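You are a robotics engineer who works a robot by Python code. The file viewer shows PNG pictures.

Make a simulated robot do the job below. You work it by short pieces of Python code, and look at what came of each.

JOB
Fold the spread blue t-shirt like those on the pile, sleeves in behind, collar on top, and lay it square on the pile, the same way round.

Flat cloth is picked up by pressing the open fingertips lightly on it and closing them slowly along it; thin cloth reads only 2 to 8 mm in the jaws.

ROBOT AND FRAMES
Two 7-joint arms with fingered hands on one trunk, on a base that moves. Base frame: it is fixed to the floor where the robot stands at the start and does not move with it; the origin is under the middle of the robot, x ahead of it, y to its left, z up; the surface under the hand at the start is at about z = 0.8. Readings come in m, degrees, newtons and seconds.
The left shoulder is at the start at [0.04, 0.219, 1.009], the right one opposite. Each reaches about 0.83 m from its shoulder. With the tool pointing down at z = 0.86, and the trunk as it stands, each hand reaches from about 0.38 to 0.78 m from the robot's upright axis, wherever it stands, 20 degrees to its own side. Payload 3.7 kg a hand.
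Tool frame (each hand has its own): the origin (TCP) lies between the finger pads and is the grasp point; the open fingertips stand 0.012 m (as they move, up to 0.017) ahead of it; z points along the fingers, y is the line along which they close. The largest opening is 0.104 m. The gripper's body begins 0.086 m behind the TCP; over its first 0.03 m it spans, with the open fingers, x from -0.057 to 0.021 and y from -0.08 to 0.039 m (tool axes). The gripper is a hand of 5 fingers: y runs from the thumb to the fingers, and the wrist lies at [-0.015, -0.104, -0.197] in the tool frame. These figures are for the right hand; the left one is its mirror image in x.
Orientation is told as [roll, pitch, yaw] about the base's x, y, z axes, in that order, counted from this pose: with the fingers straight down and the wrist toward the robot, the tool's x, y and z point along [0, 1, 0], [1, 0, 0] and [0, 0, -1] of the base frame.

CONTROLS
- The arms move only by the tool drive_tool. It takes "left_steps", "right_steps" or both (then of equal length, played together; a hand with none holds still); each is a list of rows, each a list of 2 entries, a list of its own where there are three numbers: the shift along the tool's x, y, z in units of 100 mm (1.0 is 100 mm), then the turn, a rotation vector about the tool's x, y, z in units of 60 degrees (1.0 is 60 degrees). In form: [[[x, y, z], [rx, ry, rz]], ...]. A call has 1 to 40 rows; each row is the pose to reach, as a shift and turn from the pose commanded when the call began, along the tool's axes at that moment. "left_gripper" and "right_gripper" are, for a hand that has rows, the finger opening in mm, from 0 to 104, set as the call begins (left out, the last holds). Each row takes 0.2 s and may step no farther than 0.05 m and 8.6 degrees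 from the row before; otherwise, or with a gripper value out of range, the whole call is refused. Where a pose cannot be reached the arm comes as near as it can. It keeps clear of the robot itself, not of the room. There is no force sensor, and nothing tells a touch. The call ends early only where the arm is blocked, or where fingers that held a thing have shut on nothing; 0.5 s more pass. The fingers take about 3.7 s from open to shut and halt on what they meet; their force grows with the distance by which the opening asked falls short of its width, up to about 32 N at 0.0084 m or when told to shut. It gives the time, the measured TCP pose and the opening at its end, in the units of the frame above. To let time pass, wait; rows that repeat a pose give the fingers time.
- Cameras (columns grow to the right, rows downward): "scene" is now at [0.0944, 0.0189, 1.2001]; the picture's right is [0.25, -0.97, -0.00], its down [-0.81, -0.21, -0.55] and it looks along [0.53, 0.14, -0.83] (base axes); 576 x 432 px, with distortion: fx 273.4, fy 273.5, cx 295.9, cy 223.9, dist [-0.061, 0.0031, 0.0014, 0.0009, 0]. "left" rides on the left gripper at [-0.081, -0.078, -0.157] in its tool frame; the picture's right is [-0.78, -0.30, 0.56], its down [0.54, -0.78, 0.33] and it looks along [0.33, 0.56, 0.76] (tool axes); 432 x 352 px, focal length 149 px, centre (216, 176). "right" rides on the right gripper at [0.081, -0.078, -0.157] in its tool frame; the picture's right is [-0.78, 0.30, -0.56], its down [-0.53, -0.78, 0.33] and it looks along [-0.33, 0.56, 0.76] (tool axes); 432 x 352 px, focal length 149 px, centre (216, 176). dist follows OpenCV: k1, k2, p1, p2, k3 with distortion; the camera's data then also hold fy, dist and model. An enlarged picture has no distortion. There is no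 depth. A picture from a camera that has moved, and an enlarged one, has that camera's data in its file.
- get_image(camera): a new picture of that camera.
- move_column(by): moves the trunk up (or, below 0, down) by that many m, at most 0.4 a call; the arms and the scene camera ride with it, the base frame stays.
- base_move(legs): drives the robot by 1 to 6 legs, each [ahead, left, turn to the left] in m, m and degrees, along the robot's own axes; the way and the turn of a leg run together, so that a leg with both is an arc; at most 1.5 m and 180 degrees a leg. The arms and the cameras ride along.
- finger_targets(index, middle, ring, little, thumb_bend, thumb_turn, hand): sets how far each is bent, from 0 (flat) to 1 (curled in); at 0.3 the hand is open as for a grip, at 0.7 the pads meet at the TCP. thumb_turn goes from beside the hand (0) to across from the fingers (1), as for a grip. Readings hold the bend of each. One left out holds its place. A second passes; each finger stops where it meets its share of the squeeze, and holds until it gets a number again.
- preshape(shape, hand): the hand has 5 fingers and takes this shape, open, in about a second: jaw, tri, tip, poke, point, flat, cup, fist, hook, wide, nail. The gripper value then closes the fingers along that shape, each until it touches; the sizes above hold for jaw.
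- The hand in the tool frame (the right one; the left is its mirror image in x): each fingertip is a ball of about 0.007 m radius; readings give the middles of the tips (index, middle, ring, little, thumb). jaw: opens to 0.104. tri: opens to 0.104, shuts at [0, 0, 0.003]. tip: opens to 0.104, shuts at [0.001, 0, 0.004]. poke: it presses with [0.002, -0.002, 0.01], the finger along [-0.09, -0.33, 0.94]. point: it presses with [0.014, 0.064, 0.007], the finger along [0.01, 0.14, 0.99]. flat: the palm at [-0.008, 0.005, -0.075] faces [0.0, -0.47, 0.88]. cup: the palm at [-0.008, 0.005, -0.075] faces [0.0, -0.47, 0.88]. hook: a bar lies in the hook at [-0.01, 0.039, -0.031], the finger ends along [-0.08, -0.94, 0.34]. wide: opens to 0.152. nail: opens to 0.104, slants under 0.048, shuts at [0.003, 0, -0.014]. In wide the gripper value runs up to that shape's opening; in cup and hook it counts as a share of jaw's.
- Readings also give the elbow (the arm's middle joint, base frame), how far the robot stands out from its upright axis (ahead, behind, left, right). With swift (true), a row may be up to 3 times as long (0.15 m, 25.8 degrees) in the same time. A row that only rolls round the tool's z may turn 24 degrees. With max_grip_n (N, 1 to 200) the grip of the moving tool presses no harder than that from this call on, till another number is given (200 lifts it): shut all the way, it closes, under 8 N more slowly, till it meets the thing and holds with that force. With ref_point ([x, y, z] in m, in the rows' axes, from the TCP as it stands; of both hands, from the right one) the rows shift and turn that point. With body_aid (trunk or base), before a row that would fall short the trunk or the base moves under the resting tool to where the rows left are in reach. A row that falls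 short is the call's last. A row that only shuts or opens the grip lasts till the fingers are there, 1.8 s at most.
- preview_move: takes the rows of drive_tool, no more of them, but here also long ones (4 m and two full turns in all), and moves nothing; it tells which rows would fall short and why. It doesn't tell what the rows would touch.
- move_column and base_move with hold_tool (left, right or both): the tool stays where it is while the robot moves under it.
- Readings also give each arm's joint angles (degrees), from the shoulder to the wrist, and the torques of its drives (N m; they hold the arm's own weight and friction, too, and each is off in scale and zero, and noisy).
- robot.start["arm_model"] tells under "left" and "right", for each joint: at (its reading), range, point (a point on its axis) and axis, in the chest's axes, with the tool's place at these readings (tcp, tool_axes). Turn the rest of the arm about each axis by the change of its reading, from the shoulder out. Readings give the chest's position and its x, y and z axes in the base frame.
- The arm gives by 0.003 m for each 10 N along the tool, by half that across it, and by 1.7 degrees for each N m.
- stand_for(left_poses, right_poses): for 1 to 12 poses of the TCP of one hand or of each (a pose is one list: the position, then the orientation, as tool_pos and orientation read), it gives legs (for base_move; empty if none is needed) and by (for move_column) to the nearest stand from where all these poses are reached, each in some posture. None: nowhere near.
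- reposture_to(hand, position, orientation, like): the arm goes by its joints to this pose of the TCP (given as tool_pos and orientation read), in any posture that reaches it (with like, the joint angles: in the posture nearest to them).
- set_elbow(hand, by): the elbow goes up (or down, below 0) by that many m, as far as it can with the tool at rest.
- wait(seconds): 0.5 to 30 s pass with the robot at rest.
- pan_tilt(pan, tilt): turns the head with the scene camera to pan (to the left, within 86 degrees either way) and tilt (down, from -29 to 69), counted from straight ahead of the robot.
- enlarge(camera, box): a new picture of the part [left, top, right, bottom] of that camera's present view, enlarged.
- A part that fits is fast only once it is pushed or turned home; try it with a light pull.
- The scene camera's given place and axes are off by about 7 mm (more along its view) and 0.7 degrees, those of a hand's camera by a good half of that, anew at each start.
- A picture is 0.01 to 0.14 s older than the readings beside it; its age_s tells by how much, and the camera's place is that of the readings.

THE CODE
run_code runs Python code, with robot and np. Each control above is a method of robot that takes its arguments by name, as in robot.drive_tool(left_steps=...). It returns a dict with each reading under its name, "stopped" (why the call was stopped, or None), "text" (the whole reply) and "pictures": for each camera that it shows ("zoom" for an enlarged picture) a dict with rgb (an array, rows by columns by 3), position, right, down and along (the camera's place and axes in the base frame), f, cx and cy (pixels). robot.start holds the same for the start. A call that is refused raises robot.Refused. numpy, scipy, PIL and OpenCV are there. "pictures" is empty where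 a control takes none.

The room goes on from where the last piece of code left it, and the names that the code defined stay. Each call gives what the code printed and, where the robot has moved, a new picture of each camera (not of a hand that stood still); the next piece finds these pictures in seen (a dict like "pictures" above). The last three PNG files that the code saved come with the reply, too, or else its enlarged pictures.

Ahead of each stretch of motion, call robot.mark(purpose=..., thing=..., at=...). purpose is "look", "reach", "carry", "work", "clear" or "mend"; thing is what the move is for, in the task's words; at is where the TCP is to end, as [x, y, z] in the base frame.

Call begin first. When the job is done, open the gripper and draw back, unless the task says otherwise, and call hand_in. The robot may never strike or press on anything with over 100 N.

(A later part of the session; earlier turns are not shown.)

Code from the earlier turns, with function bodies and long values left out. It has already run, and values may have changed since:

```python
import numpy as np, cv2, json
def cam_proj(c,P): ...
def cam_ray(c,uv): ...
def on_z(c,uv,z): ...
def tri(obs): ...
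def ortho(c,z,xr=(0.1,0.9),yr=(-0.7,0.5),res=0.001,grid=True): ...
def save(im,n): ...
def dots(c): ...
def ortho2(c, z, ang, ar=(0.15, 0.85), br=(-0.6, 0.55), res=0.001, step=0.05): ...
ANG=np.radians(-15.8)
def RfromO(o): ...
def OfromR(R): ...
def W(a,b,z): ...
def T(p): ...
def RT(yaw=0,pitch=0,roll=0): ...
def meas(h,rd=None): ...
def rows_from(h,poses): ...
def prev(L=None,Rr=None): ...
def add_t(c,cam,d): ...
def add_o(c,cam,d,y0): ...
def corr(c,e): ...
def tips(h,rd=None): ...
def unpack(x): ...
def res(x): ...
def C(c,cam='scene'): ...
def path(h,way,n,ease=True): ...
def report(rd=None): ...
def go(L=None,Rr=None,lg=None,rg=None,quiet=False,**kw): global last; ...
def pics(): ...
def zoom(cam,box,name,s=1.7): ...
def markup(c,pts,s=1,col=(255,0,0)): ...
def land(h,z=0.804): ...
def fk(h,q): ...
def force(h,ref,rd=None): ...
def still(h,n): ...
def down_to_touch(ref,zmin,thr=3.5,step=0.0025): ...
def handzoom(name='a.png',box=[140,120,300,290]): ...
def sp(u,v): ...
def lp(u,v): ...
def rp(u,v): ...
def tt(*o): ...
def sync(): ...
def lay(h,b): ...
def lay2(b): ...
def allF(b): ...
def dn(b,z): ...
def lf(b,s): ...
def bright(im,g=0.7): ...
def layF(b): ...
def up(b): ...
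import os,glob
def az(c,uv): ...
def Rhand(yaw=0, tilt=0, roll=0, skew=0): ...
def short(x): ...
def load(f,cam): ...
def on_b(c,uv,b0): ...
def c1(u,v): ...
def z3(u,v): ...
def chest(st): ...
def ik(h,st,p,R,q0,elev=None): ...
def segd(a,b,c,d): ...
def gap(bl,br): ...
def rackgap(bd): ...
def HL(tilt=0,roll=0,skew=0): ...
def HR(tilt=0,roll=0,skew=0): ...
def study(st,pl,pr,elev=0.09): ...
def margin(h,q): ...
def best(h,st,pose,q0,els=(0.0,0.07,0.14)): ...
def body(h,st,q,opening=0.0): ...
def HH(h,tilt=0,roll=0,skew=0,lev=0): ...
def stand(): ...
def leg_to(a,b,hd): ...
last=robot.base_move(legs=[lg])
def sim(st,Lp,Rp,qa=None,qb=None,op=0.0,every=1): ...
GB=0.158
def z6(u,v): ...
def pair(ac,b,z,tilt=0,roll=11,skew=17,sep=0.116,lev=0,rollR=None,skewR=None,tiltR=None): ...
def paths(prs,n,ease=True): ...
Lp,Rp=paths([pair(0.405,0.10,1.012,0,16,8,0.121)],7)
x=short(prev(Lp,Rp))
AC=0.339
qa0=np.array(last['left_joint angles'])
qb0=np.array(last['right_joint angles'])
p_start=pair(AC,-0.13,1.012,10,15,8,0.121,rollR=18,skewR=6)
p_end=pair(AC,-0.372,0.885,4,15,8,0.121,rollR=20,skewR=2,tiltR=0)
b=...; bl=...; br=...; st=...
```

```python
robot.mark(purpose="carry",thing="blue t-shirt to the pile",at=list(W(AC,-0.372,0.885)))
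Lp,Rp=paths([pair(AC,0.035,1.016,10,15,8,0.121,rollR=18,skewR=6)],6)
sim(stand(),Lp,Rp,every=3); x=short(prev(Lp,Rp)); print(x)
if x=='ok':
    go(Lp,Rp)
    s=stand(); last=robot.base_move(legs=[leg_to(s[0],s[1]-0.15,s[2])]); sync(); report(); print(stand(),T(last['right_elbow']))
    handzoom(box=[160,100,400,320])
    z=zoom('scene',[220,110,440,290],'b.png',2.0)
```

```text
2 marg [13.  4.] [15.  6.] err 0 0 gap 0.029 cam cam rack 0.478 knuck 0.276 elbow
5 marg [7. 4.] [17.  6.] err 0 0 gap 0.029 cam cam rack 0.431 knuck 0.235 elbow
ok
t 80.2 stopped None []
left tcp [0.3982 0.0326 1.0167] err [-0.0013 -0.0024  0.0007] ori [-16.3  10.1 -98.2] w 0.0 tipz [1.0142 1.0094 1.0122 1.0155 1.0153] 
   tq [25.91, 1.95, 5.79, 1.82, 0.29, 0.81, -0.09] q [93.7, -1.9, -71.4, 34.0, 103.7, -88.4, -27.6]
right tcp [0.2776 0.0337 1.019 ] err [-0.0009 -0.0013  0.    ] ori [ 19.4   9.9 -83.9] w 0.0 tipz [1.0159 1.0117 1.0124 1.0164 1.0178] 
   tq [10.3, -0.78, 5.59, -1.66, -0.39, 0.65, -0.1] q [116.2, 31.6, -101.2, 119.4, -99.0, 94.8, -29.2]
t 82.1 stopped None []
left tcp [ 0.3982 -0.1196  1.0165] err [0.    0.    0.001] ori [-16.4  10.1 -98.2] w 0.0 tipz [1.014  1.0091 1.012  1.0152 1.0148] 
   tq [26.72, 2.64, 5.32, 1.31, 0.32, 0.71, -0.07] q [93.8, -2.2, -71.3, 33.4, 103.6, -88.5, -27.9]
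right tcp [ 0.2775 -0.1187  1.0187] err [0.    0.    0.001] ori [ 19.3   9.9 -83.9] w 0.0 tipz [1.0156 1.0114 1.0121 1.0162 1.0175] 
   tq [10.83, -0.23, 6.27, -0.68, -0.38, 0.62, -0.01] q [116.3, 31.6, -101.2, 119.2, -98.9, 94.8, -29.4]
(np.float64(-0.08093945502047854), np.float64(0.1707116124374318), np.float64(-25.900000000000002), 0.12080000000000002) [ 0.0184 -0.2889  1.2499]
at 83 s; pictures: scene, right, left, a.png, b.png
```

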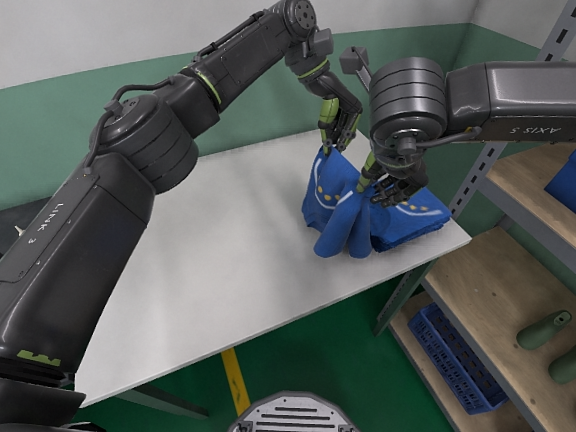

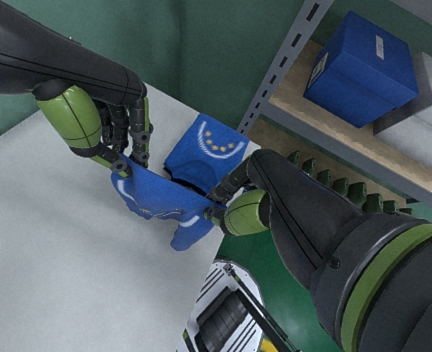

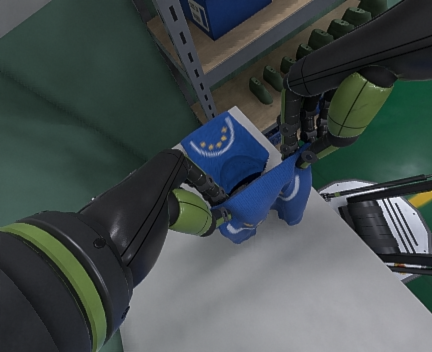

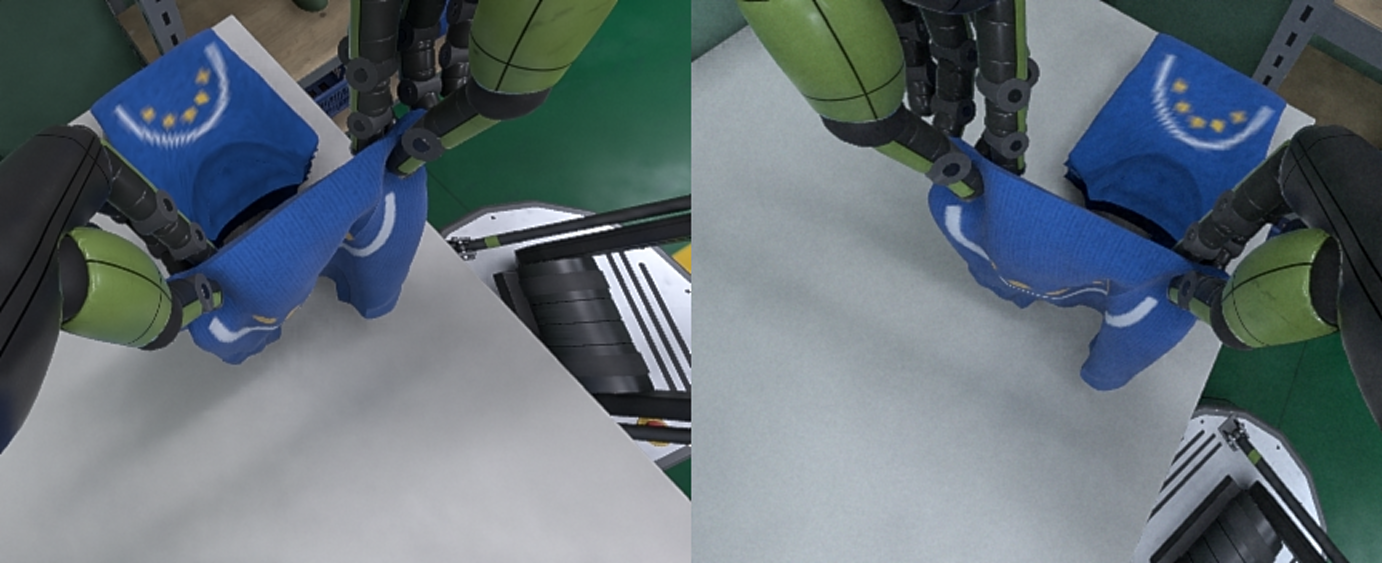

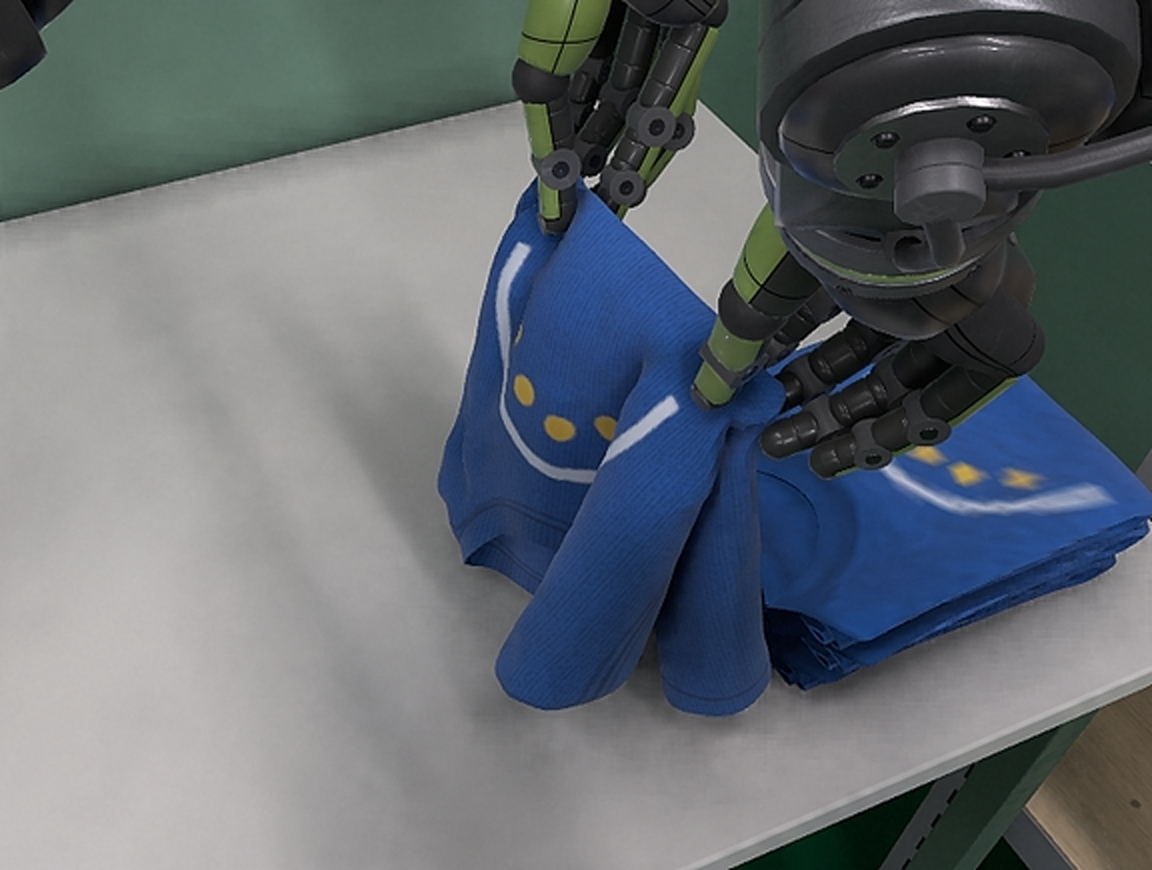

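```python
lg=leg_to(-0.055,0.105,-57); print(lg)
last=robot.base_move(legs=[lg],hold_tool='both'); report(); sync(); print(stand(),T(last['right_elbow']),T(last['left_elbow']))
def PP(b,z,tl,tr,rr=18,sr=6): return pair(AC,b,z,tl,15,8,0.121,rollR=rr,skewR=sr,tiltR=tr)
way=[PP(-0.20,1.0,20,20),PP(-0.28,0.945,22,20),PP(-0.335,0.905,16,10,20,3),PP(-0.37,0.886,10,2,20,1)]
Lp,Rp=paths(way,16)
sim(stand(),Lp,Rp,every=2); print(short(prev(Lp,Rp)))
z=zoom('scene',[60,90,340,300],'b.png',2.0)
```

```text
[0.06372073534808304, -0.03247928059768758, -31.099999999999998]
t 90.4 stopped None []
left tcp [ 0.3968 -0.1196  1.0167] err [-0.0014  0.      0.0012] ori [-16.5   9.8 -98.7] w 0.0 tipz [1.0144 1.0094 1.0121 1.0153 1.0154] 
   tq [17.01, 1.8, 8.88, -0.87, -0.03, 0.67, -0.09] q [83.3, 65.8, -64.7, 101.0, 107.0, -82.8, 2.0]
right tcp [ 0.2774 -0.1188  1.0186] err [-0.0001 -0.      0.0009] ori [ 19.4   9.8 -84.3] w 0.0 tipz [1.0155 1.0113 1.012  1.016  1.0174] 
   tq [10.13, 4.15, 5.86, -1.3, -0.49, 0.57, -0.09] q [114.0, -6.5, -92.6, 101.3, -99.0, 88.5, -36.6]
(np.float64(-0.05619190869212972), np.float64(0.10382268248092684), np.float64(-57.400000000000006), 0.12159999999999993) [-0.0207 -0.2574  1.257 ] [0.4644 0.2177 1.122 ]
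1 marg [30.  6.] [20.  2.] err 0 0 gap 0.029 cam cam rack 0.26 knuck 0.099 elbow
3 marg [27.  6.] [25.  2.] err 0 0 gap 0.029 cam cam rack 0.229 knuck 0.079 elbow
5 marg [25.  6.] [30.  2.] err 0 0 gap 0.029 cam cam rack 0.192 knuck 0.061 elbow
7 marg [27.  6.] [33.  2.] err 0 0 gap 0.03 cam cam rack 0.154 knuck 0.048 elbow
9 marg [27.  4.] [34.  2.] err 0 0 gap 0.03 cam cam rack 0.126 knuck 0.044 elbow
11 marg [18.  4.] [34.  2.] err 0 0 gap 0.032 cam cam rack 0.11 knuck 0.044 elbow
13 marg [10.  4.] [33.  2.] err 0 0 gap 0.032 cam cam rack 0.101 knuck 0.036 knuck
15 marg [5. 4.] [33.  2.] err 0 0 gap 0.031 cam cam rack 0.097 idx 0.025 knuck
ok
at 91 s; pictures: scene, b.png
```

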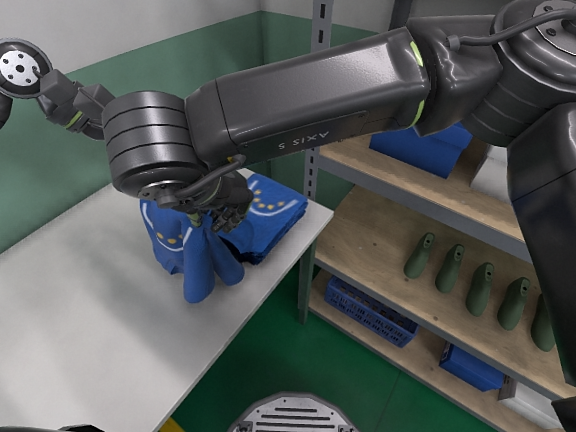

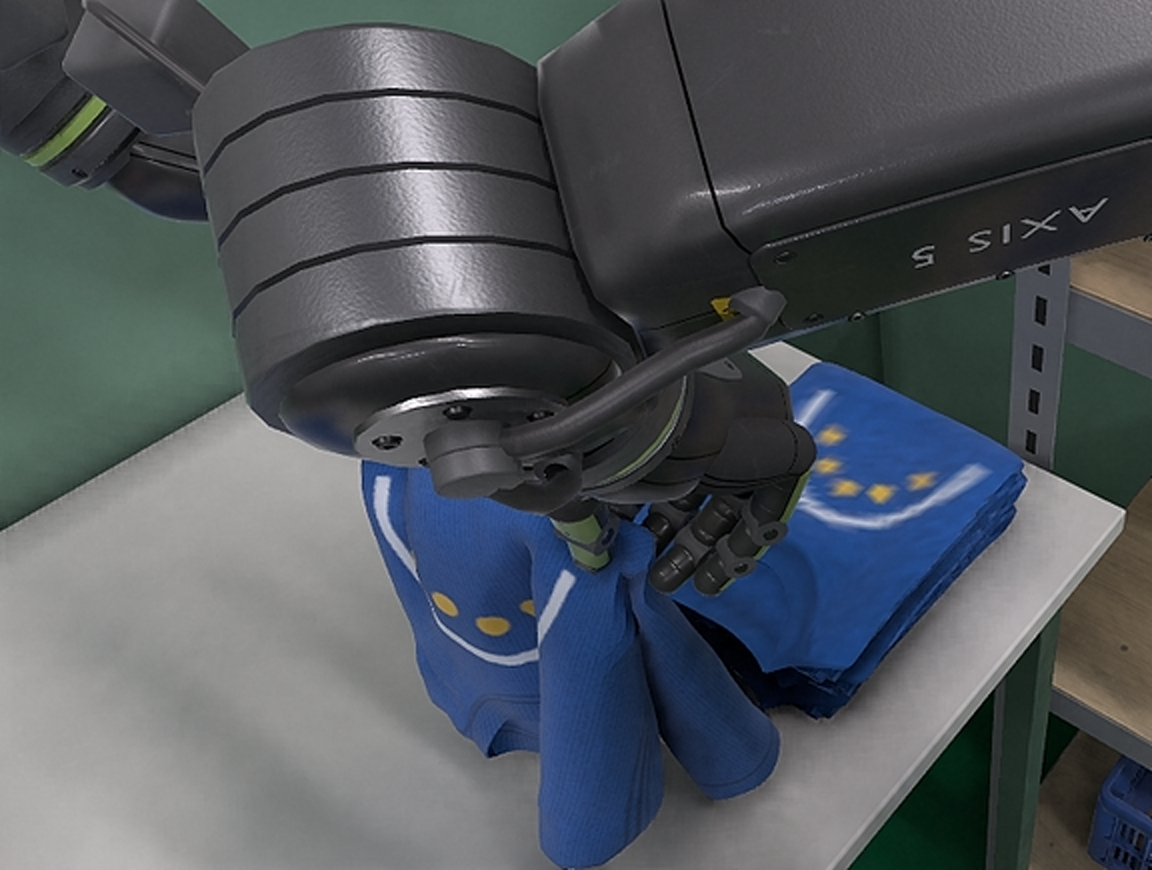

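```python
zn=z
fz=sorted(glob.glob('pics/*_zoom.png')); 
for f in fz[-4:]: 
    c=load(f,'scene'); print(f,T(c['position']),c['rgb'].shape)
zp=load(fz[-2],'scene')
def P_(c,u,v): return (c,np.array([u,v])/2)
print('hem tube',tt(P_(zp,720,712),P_(zn,735,798)))
print('collar tube',tt(P_(zp,548,708),P_(zn,580,868)))
print('far collar tip',tt(P_(zp,465,563),P_(zn,490,757)))
print('arc end near',tt(P_(zp,673,403),P_(zn,570,573)),'arc end far',tt(P_(zp,522,246),P_(zn,382,478)))
print('dot mid',tt(P_(zp,560,428),P_(zn,492,626)))
print('pile near tip',tt(P_(zp,765,605),P_(zn,768,672)))
handzoom(box=[190,140,330,270])
```

```text
pics/182_zoom.png [ 0.3808 -0.071   1.2045] (352, 432, 3)
pics/183_zoom.png [ 0.3043 -0.0628  1.204 ] (352, 432, 3)
pics/184_zoom.png [0.0137 0.1353 1.3301] (435, 576, 3)
pics/188_zoom.png [0.0091 0.0276 1.331 ] (435, 576, 3)
hem tube (array([ 0.218, -0.096,  0.899]), [array([-0.3, -0.9]), array([0.6, 0.6])])
collar tube (array([ 0.247, -0.033,  0.901]), [array([-0.7, -2.2]), array([1.4, 1.6])])
far collar tip (array([ 0.363, -0.055,  0.848]), [array([0.2, 0.7]), array([-0.5, -0.5])])
arc end near (array([ 0.299, -0.105,  0.992]), [array([-0. , -0.1]), array([0. , 0.1])]) arc end far (array([ 0.399, -0.091,  1.   ]), [array([0., 0.]), array([-0., -0.])])
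dot mid (array([ 0.333, -0.079,  0.958]), [array([0.1, 0.2]), array([-0.1, -0.1])])
pile near tip (array([ 0.287, -0.18 ,  0.84 ]), [array([0.5, 1.2]), array([-0.8, -0.8])])
at 91 s; pictures: a.png
```

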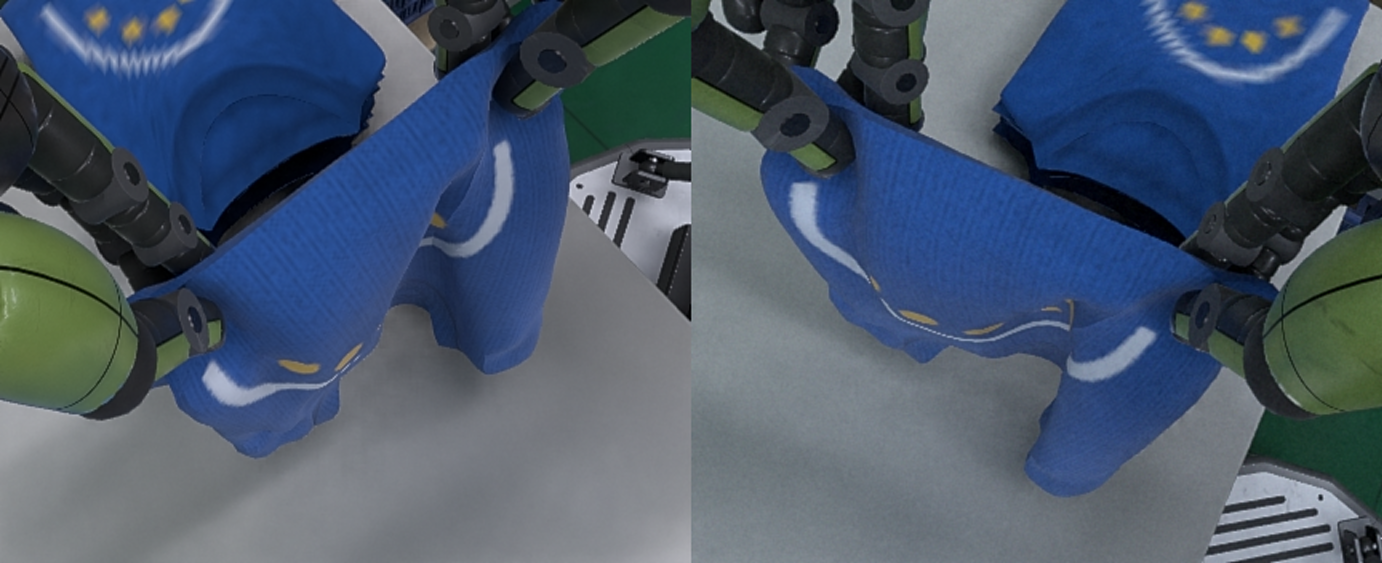

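```python
Lp,Rp=paths([PP(-0.20,1.0,20,20),PP(-0.27,0.955,22,20),PP(-0.32,0.92,18,14,19,4)],13)
x=short(prev(Lp,Rp)); print(x)
if x=='ok':
    go(Lp,Rp); print(T(last['right_elbow']),rackgap(body('right',stand(),last['right_joint angles'])))
    handzoom(box=[150,90,432,352])
    z=zoom('scene',[150,130,370,300],'b.png',2.0)
```

```text
ok
t 94.4 stopped None []
left tcp [ 0.3998 -0.3205  0.9202] err [ 0.0003 -0.0005  0.0002] ori [-17.6  18.  -98.6] w 0.0 tipz [0.9178 0.9123 0.916  0.9177 0.9203] 
   tq [26.11, 2.37, 6.43, 1.12, -0.06, 0.78, -0.05] q [83.1, 22.8, -71.3, 45.4, 94.4, -82.8, -12.4]
right tcp [ 0.2785 -0.3204  0.923 ] err [-0.     -0.0004  0.    ] ori [ 20.   14.3 -85.9] w 0.0 tipz [0.9196 0.9152 0.9164 0.92   0.9226] 
   tq [13.54, 0.72, 6.19, -0.44, -0.65, 0.48, -0.02] q [98.4, 11.6, -101.9, 87.9, -109.8, 71.1, -60.7]
[-0.0916 -0.3334  1.1729] (0.044, 'elbow')
at 95 s; pictures: scene, right, left, a.png, b.png
```

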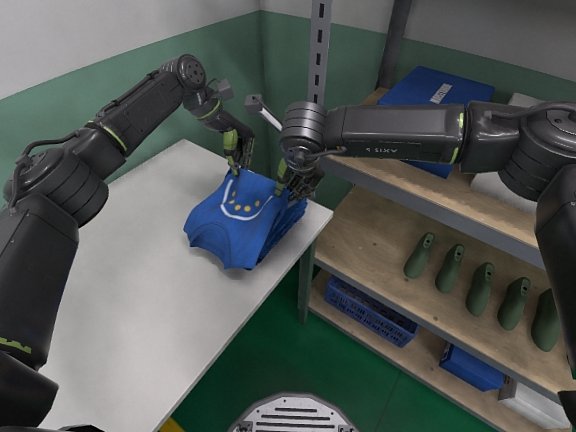

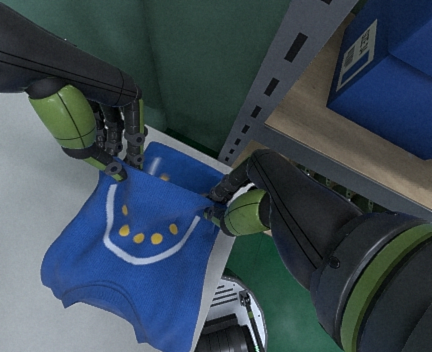

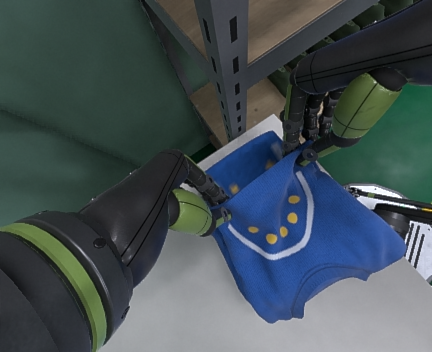

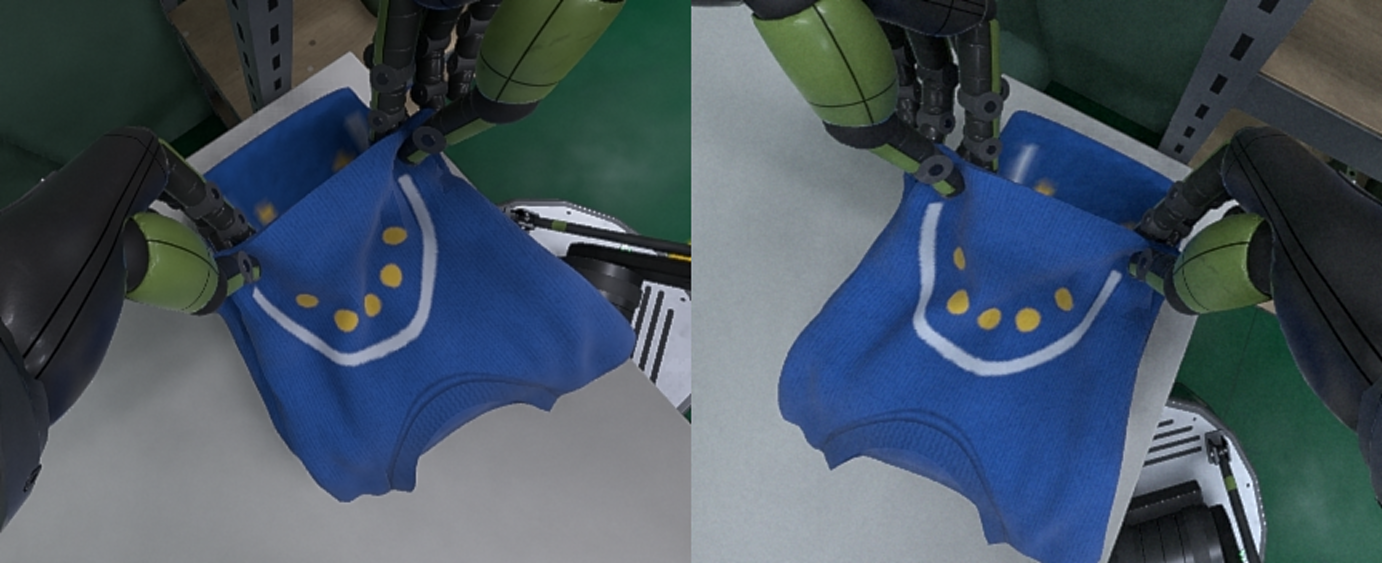

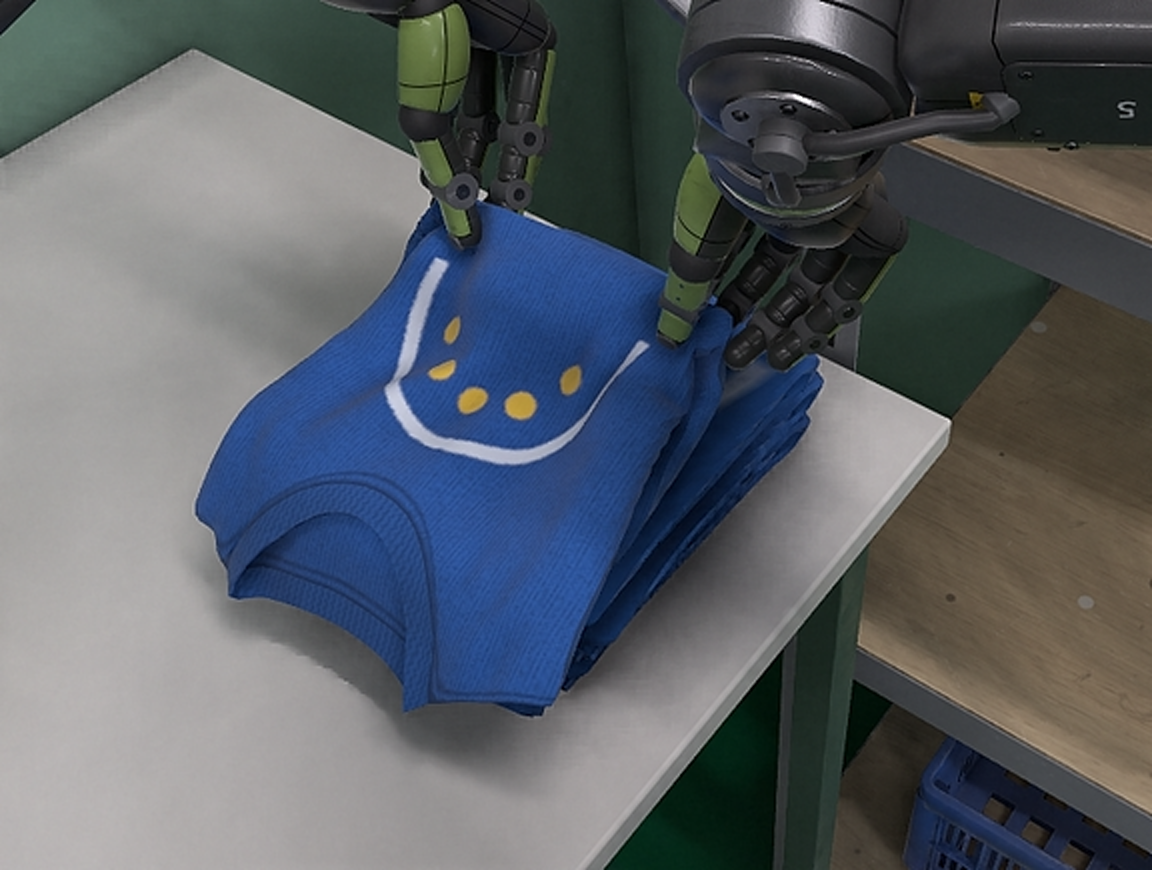

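```python
zs=z; zl=zoom('left',[150,90,432,352],None); zr=zoom('right',[0,90,282,352],None); wl=zl['rgb'].shape[1]
def sp(u,v): return (zs,np.array([u,v])/2.0)
print('far tip',tt(sp(231,597),lp(413,490),rp(832,469)))
print('near tip',tt(sp(405,711),lp(550,411),rp(990,542)))
print('far shoulder',tt(sp(196,512),lp(345,501)))
print('near shoulder',tt(sp(553,703),lp(632,358)))
print('dot',tt(sp(472,400),lp(373,305),rp(989,319)))
print('arc ends',tt(sp(441,261),lp(257,289),rp(934,204)),tt(sp(643,343),lp(404,177),rp(1117,273)))
print('pile far right',T(on_z(*rp(1018,111),0.848)[0]),'near right',T(on_z(*lp(349,88),0.848)[0]),'mid',T(on_z(*lp(270,125),0.846)[0]),T(on_z(*rp(1100,140),0.846)[0]),'table corner',T(on_z(*lp(352,52),0.802)[0]))
bs3=[az(*lp(244,37)),az(*rp(1243,47)),az(*sp(838,345))]
print(bs3)
A=np.zeros((2,2));b=np.zeros(2)
for p,a,e in bs3[:2]:
    n=np.array([-np.sin(np.radians(a)),np.cos(np.radians(a))]); A+=np.outer(n,n); b+=n*(n@p[:2])
print('post',np.linalg.solve(A,b))
save(np.hstack([ortho2(zl,0.868,ANG,(0.18,0.5),(-0.46,-0.08),0.0006),ortho2(zr,0.868,ANG,(0.18,0.5),(-0.46,-0.08),0.0006)]),'a.png')
```

```text
far tip (array([ 0.392, -0.128,  0.839]), [array([-2.3, -0.5]), array([-0.3, -2.4]), array([-0. ,  0.6])])
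near tip (array([ 0.287, -0.129,  0.842]), [array([-2.3,  0.7]), array([ 1.3, -2.9]), array([-1.8, -0.9])])
far shoulder (array([ 0.432, -0.147,  0.85 ]), [array([-2.4, -0.7]), array([ 0.5, -2.5])])
near shoulder (array([ 0.235, -0.151,  0.866]), [array([-12.8,   1.7]), array([ -0.5, -11.2])])
dot (array([ 0.347, -0.245,  0.888]), [array([-1.3,  0.9]), array([ 0.8, -3. ]), array([-2.3, -0.1])])
arc ends (array([ 0.403, -0.29 ,  0.909]), [array([-0.8,  0.4]), array([ 0. , -2.1]), array([-1.5,  0.5])]) (array([ 0.291, -0.3  ,  0.911]), [array([-0.5,  1.4]), array([ 1.2, -3.3]), array([-2.9, -0.2])])
pile far right [ 0.4232 -0.3898  0.848 ] near right [ 0.2557 -0.3854  0.848 ] mid [ 0.3281 -0.3976  0.846 ] [ 0.3501 -0.4005  0.846 ] table corner [ 0.2085 -0.4325  0.802 ]
[(array([ 0.376, -0.294,  1.112]), np.float64(-111.8), np.float64(-51.8)), (array([ 0.298, -0.289,  1.11 ]), np.float64(-96.2), np.float64(-42.8)), (array([0.008, 0.025, 1.331]), np.float64(-60.4), np.float64(-44.2))]
post [ 0.2682 -0.5636]
at 95 s; pictures: a.png
```

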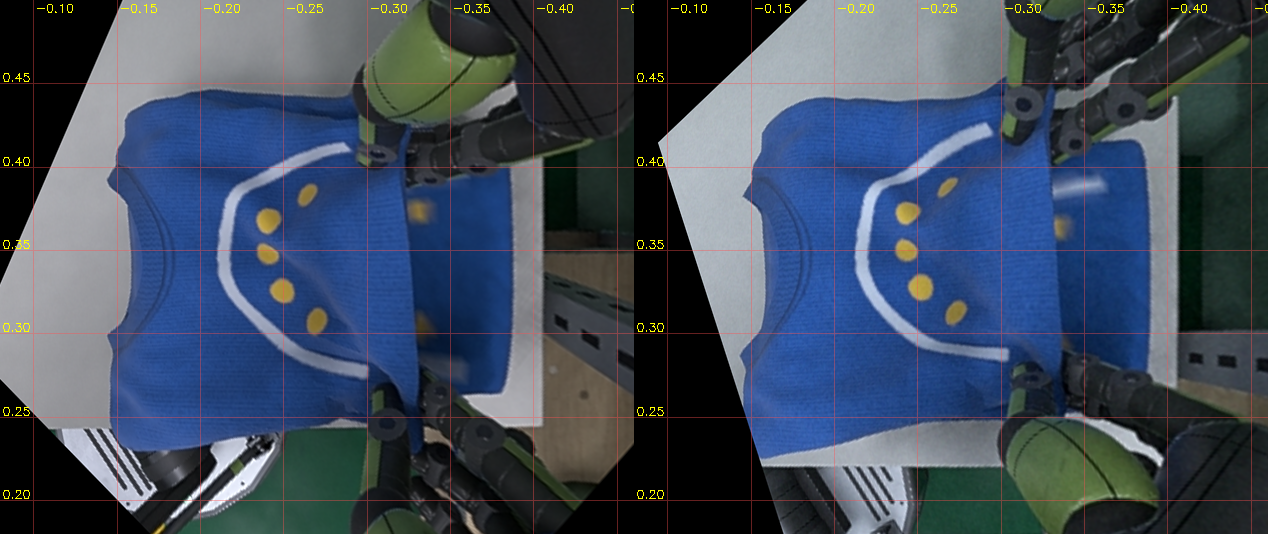

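```python
Lp,Rp=paths([PP(-0.355,0.893,15,9,20,2),PP(-0.376,0.879,12,4,20,0)],7)
sim(stand(),Lp,Rp,every=3); x=short(prev(Lp,Rp)); print(x)
if x=='ok':
    go(Lp,Rp)
    zs=zoom('scene',[160,130,360,290],'b.png',2.0); zl=zoom('left',[150,90,432,352],None); zr=zoom('right',[0,90,282,352],None)
    save(cv2.resize(np.hstack([zl['rgb'],zr['rgb']]),None,fx=1.6,fy=1.6,interpolation=cv2.INTER_CUBIC),'a.png')
    save(np.hstack([ortho2(zl,0.868,ANG,(0.18,0.5),(-0.46,-0.1),0.0006),ortho2(zr,0.868,ANG,(0.18,0.5),(-0.46,-0.1),0.0006)]),'c.png')
```

```text
2 marg [9. 4.] [34.  2.] err 0 0 gap 0.03 cam cam rack 0.102 knuck 0.037 knuck
5 marg [-7.  4.] [33.  2.] err 0 0 gap 0.03 cam cam rack 0.095 knuck 0.019 knuck
6 marg [-14.   4.] [33.  2.] err 0 0 gap 0.03 cam cam rack 0.095 idx 0.016 knuck
ok
t 96.9 stopped None []
left tcp [ 0.3995 -0.3773  0.8814] err [ 0.     -0.0013  0.0024] ori [-16.9  11.9 -98.3] w 0.0 tipz [0.8779 0.8739 0.8769 0.8796 0.8812] 
   tq [26.02, 1.05, 2.38, 1.78, 0.11, 1.01, -0.15] q [83.7, 5.4, -68.0, 11.5, 94.8, -75.7, -32.3]
right tcp [ 0.2781 -0.3753  0.8843] err [-0.0004  0.0007  0.0023] ori [ 20.    4.2 -89.7] w 0.0 tipz [0.8813 0.8766 0.877  0.8813 0.8821] 
   tq [12.93, 1.54, 4.58, -1.29, -0.74, 0.76, -0.12] q [95.4, 10.1, -108.3, 83.5, -122.0, 69.1, -55.8]
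at 98 s; pictures: scene, right, left, b.png, a.png, c.png
```

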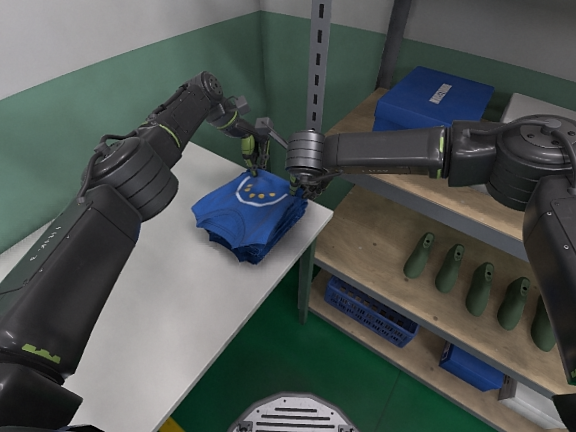

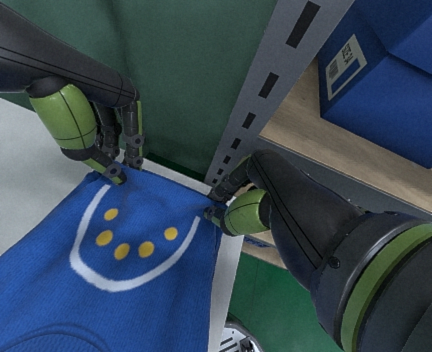

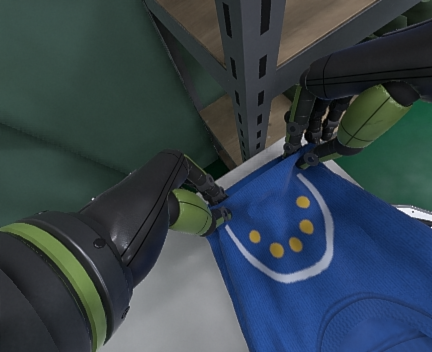

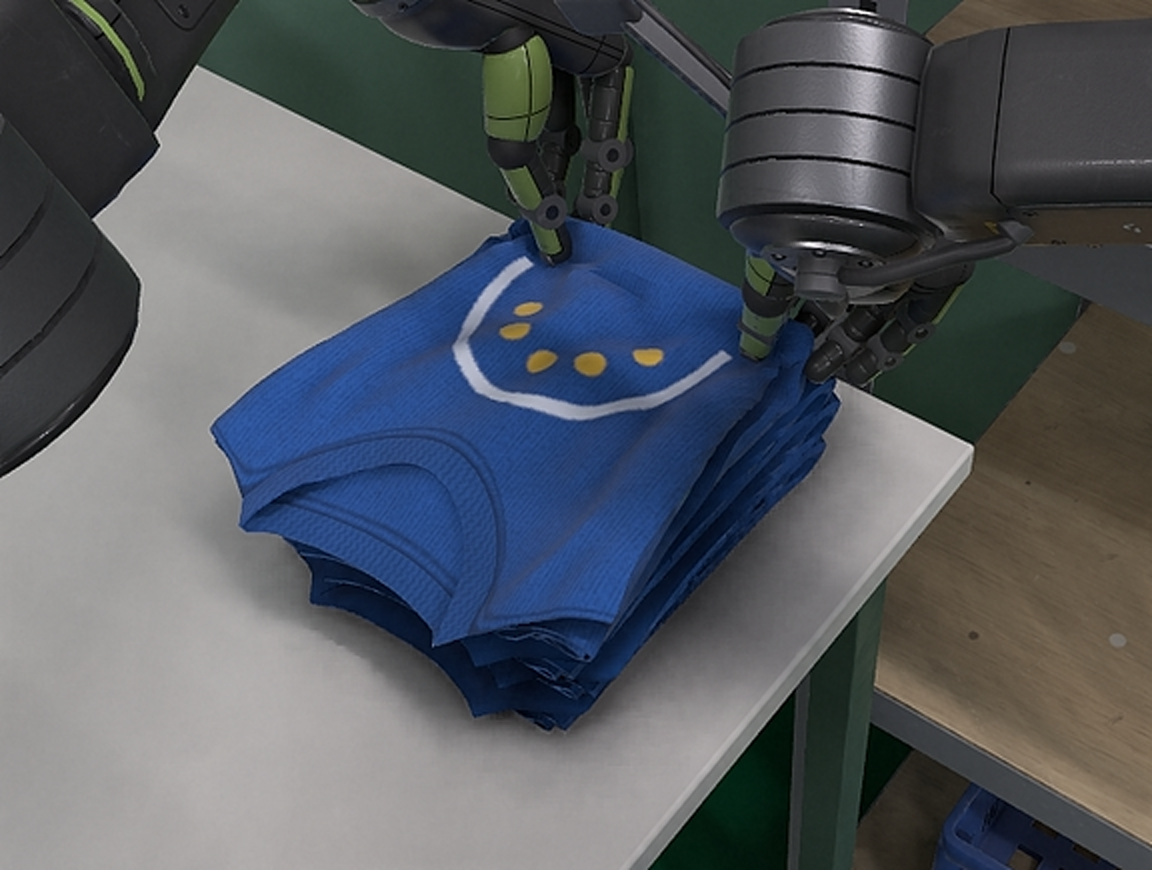

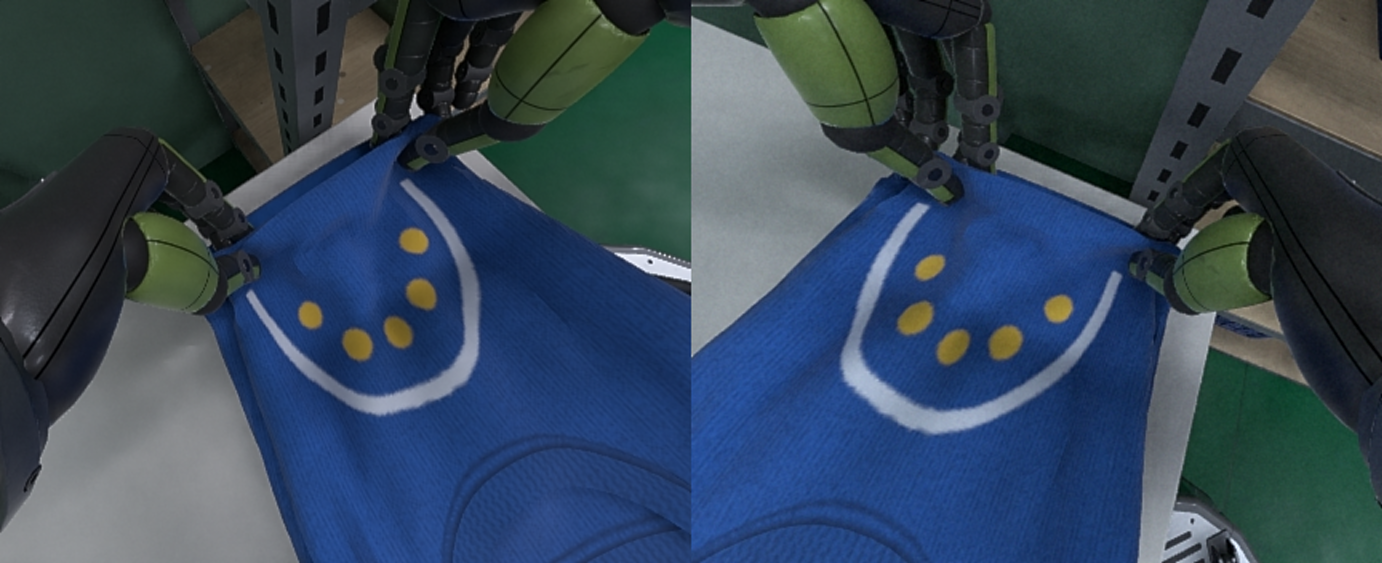

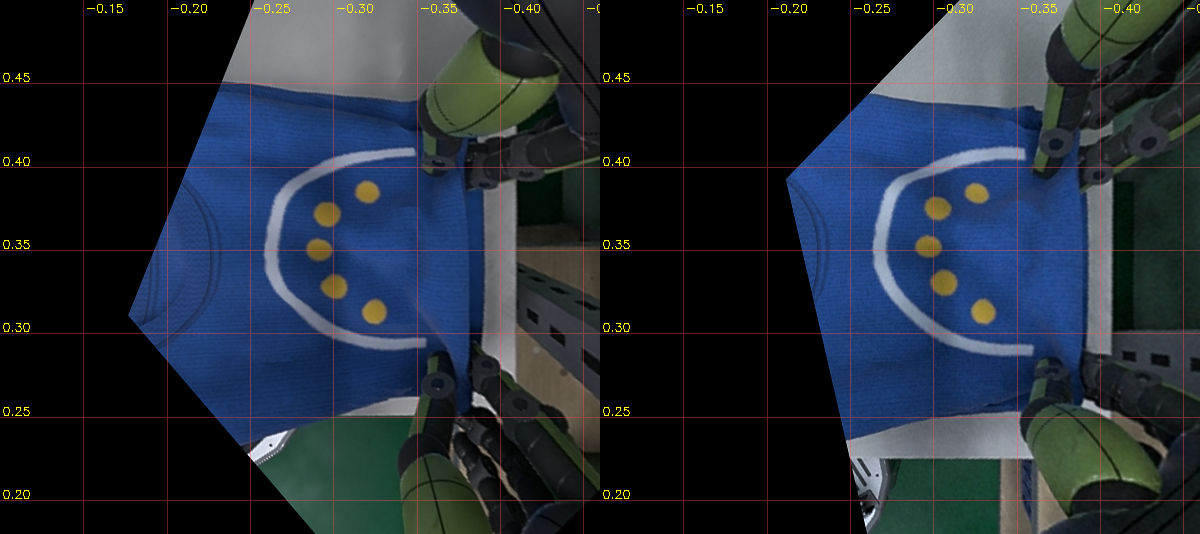

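```python
for n,uv in[('far tip',(241,527)),('near tip',(436,645)),('far sh',(211,431)),('near sh',(611,622)),('hem near',(592,657))]:
    print(n,[T(on_z(*sp(*uv),z)[0]).round(3) for z in(0.86,0.87,0.88)])
print('pile top near tip',T(on_z(*sp(476,664),0.846)[0]),'bottom tips',T(on_z(*sp(474,716),0.805)[0]),T(on_z(*sp(311,603),0.805)[0]))
print('dots',tt(sp(541,361),lp(398,332),rp(953,347)),tt(sp(648,356),lp(414,241),rp(1058,308)))
Pn=pics()
save(cv2.resize(np.hstack([Pn['left']['rgb'],Pn['right']['rgb']]),None,fx=1.6,fy=1.6,interpolation=cv2.INTER_CUBIC),'a.png')
```

```text
far tip [array([ 0.404, -0.167,  0.86 ]), array([ 0.395, -0.163,  0.87 ]), array([ 0.387, -0.158,  0.88 ])]
near tip [array([ 0.297, -0.17 ,  0.86 ]), array([ 0.29 , -0.165,  0.87 ]), array([ 0.284, -0.161,  0.88 ])]
far sh [array([ 0.456, -0.197,  0.86 ]), array([ 0.447, -0.192,  0.87 ]), array([ 0.437, -0.187,  0.88 ])]
near sh [array([ 0.248, -0.218,  0.86 ]), array([ 0.243, -0.213,  0.87 ]), array([ 0.237, -0.207,  0.88 ])]
hem near [array([ 0.243, -0.2  ,  0.86 ]), array([ 0.238, -0.196,  0.87 ]), array([ 0.233, -0.191,  0.88 ])]
pile top near tip [ 0.2858 -0.1778  0.846 ] bottom tips [ 0.2922 -0.175   0.805 ] [ 0.3914 -0.177   0.805 ]
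dots (array([ 0.35 , -0.296,  0.883]), [array([-1.4,  0.9]), array([ 0.4, -4.7]), array([-3.8,  1. ])]) (array([ 0.314, -0.327,  0.881]), [array([-1.3,  1.3]), array([ 0.5, -4.5]), array([-3.3,  0.8])])
at 100 s; pictures: a.png
```

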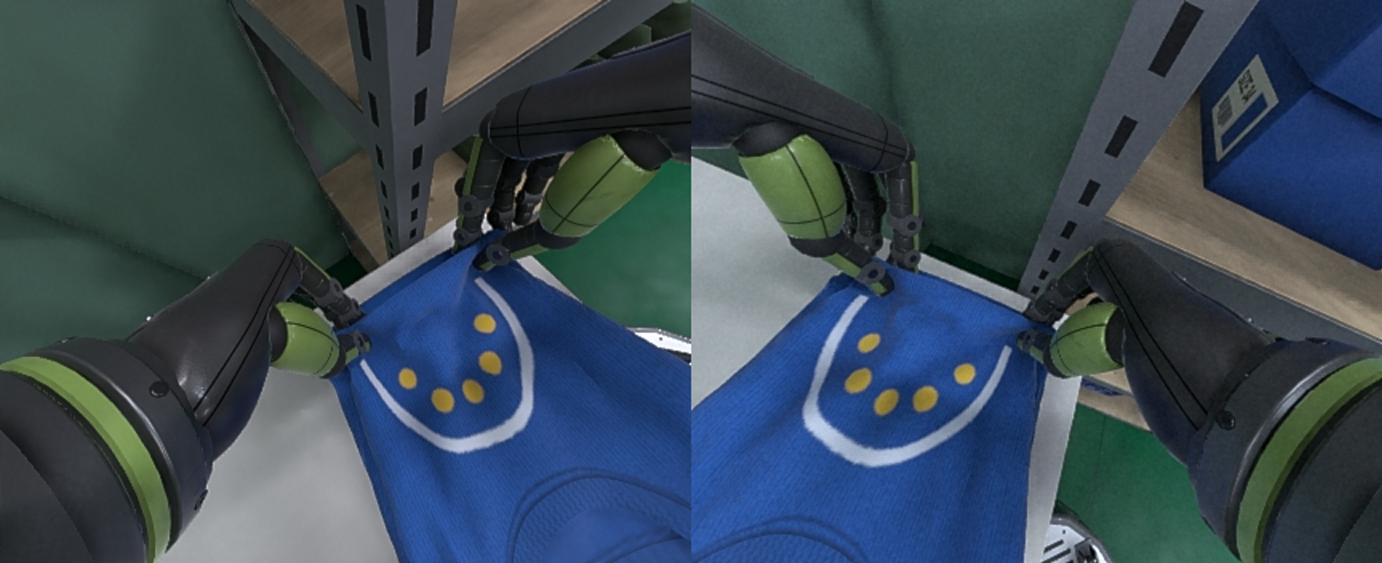

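```python
robot.mark(purpose="clear",thing="folded t-shirt on the pile",at=list(W(AC,-0.2,1.05)))
Lp,Rp=paths([PP(-0.376,0.886,12,4,20,0)],5)
go(Lp,Rp,32,32)
Lp,Rp=paths([pair(AC,-0.372,0.925,8,15,8,0.125,rollR=20,skewR=0,tiltR=2),pair(AC,-0.33,0.99,4,12,12,0.16,rollR=16,skewR=8,tiltR=2)],7)
sim(stand(),Lp,Rp,op=0.032,every=2); x=short(prev(Lp,Rp)); print(x)
if x=='ok':
    go(Lp,Rp)
    zs=zoom('scene',[160,130,360,290],'b.png',2.0); zl=zoom('left',[170,110,380,300],None); zr=zoom('right',[52,110,262,300],None)
    save(cv2.resize(np.hstack([zl['rgb'],zr['rgb']]),None,fx=1.6,fy=1.6,interpolation=cv2.INTER_CUBIC),'a.png')
    Pn=pics()
    save(np.hstack([ortho2(Pn['left'],0.868,ANG,(0.18,0.5),(-0.46,-0.1),0.0006),ortho2(Pn['right'],0.868,ANG,(0.18,0.5),(-0.46,-0.1),0.0006)]),'c.png')
```

```text
t 101.2 stopped None []
left tcp [ 0.4005 -0.3779  0.8869] err [ 0.001  -0.0019  0.0009] ori [-16.9  12.  -98.3] w 0.0339 tipz [0.8803 0.8754 0.8742 0.8809 0.8887] 
   tq [28.0, 0.13, 3.34, 2.2, 0.68, 0.42, -0.08] q [83.9, 7.0, -69.8, 14.9, 96.1, -75.8, -30.3]
right tcp [ 0.278  -0.3762  0.8893] err [-0.0005 -0.0002  0.0003] ori [ 20.    4.1 -90.1] w 0.0324 tipz [0.8853 0.8806 0.8781 0.8853 0.8887] 
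   tq [14.47, 1.2, 7.04, -0.71, -0.87, 0.18, -0.08] q [96.1, 10.2, -108.0, 83.9, -121.7, 69.9, -55.5]
1 marg [5. 4.] [33.  2.] err 0 0 gap 0.031 cam cam rack 0.09 idx 0.012 idx
3 marg [16.  4.] [35.  2.] err 0 0 gap 0.038 cam cam rack 0.097 idx 0.022 lit
5 marg [25.  4.] [36.  2.] err 0 0 gap 0.055 cam cam rack 0.112 idx 0.04 lit
6 marg [28.  4.] [36.  2.] err 0 0 gap 0.062 cam cam rack 0.12 idx 0.046 elbow
ok
t 103.7 stopped None []
left tcp [ 0.4181 -0.3295  0.9908] err [-0.0009  0.0005  0.0008] ori [ -12.6    4.  -102. ] w 0.0339 tipz [0.9869 0.983  0.9833 0.9918 0.9892] 
   tq [25.23, 0.7, 7.46, 1.82, 0.45, 0.95, -0.08] q [86.9, 30.0, -68.7, 54.5, 98.2, -77.1, -17.5]
right tcp [ 0.2586 -0.33    0.994 ] err [-0.0004 -0.      0.001 ] ori [ 16.2   2.  -82.1] w 0.0324 tipz [0.9903 0.9867 0.9854 0.9939 0.9925] 
   tq [13.32, 1.59, 6.87, -1.49, -0.93, 0.05, -0.05] q [108.1, 13.0, -101.7, 94.7, -111.7, 78.3, -63.9]
at 104 s; pictures: scene, right, left, b.png, a.png, c.png
```

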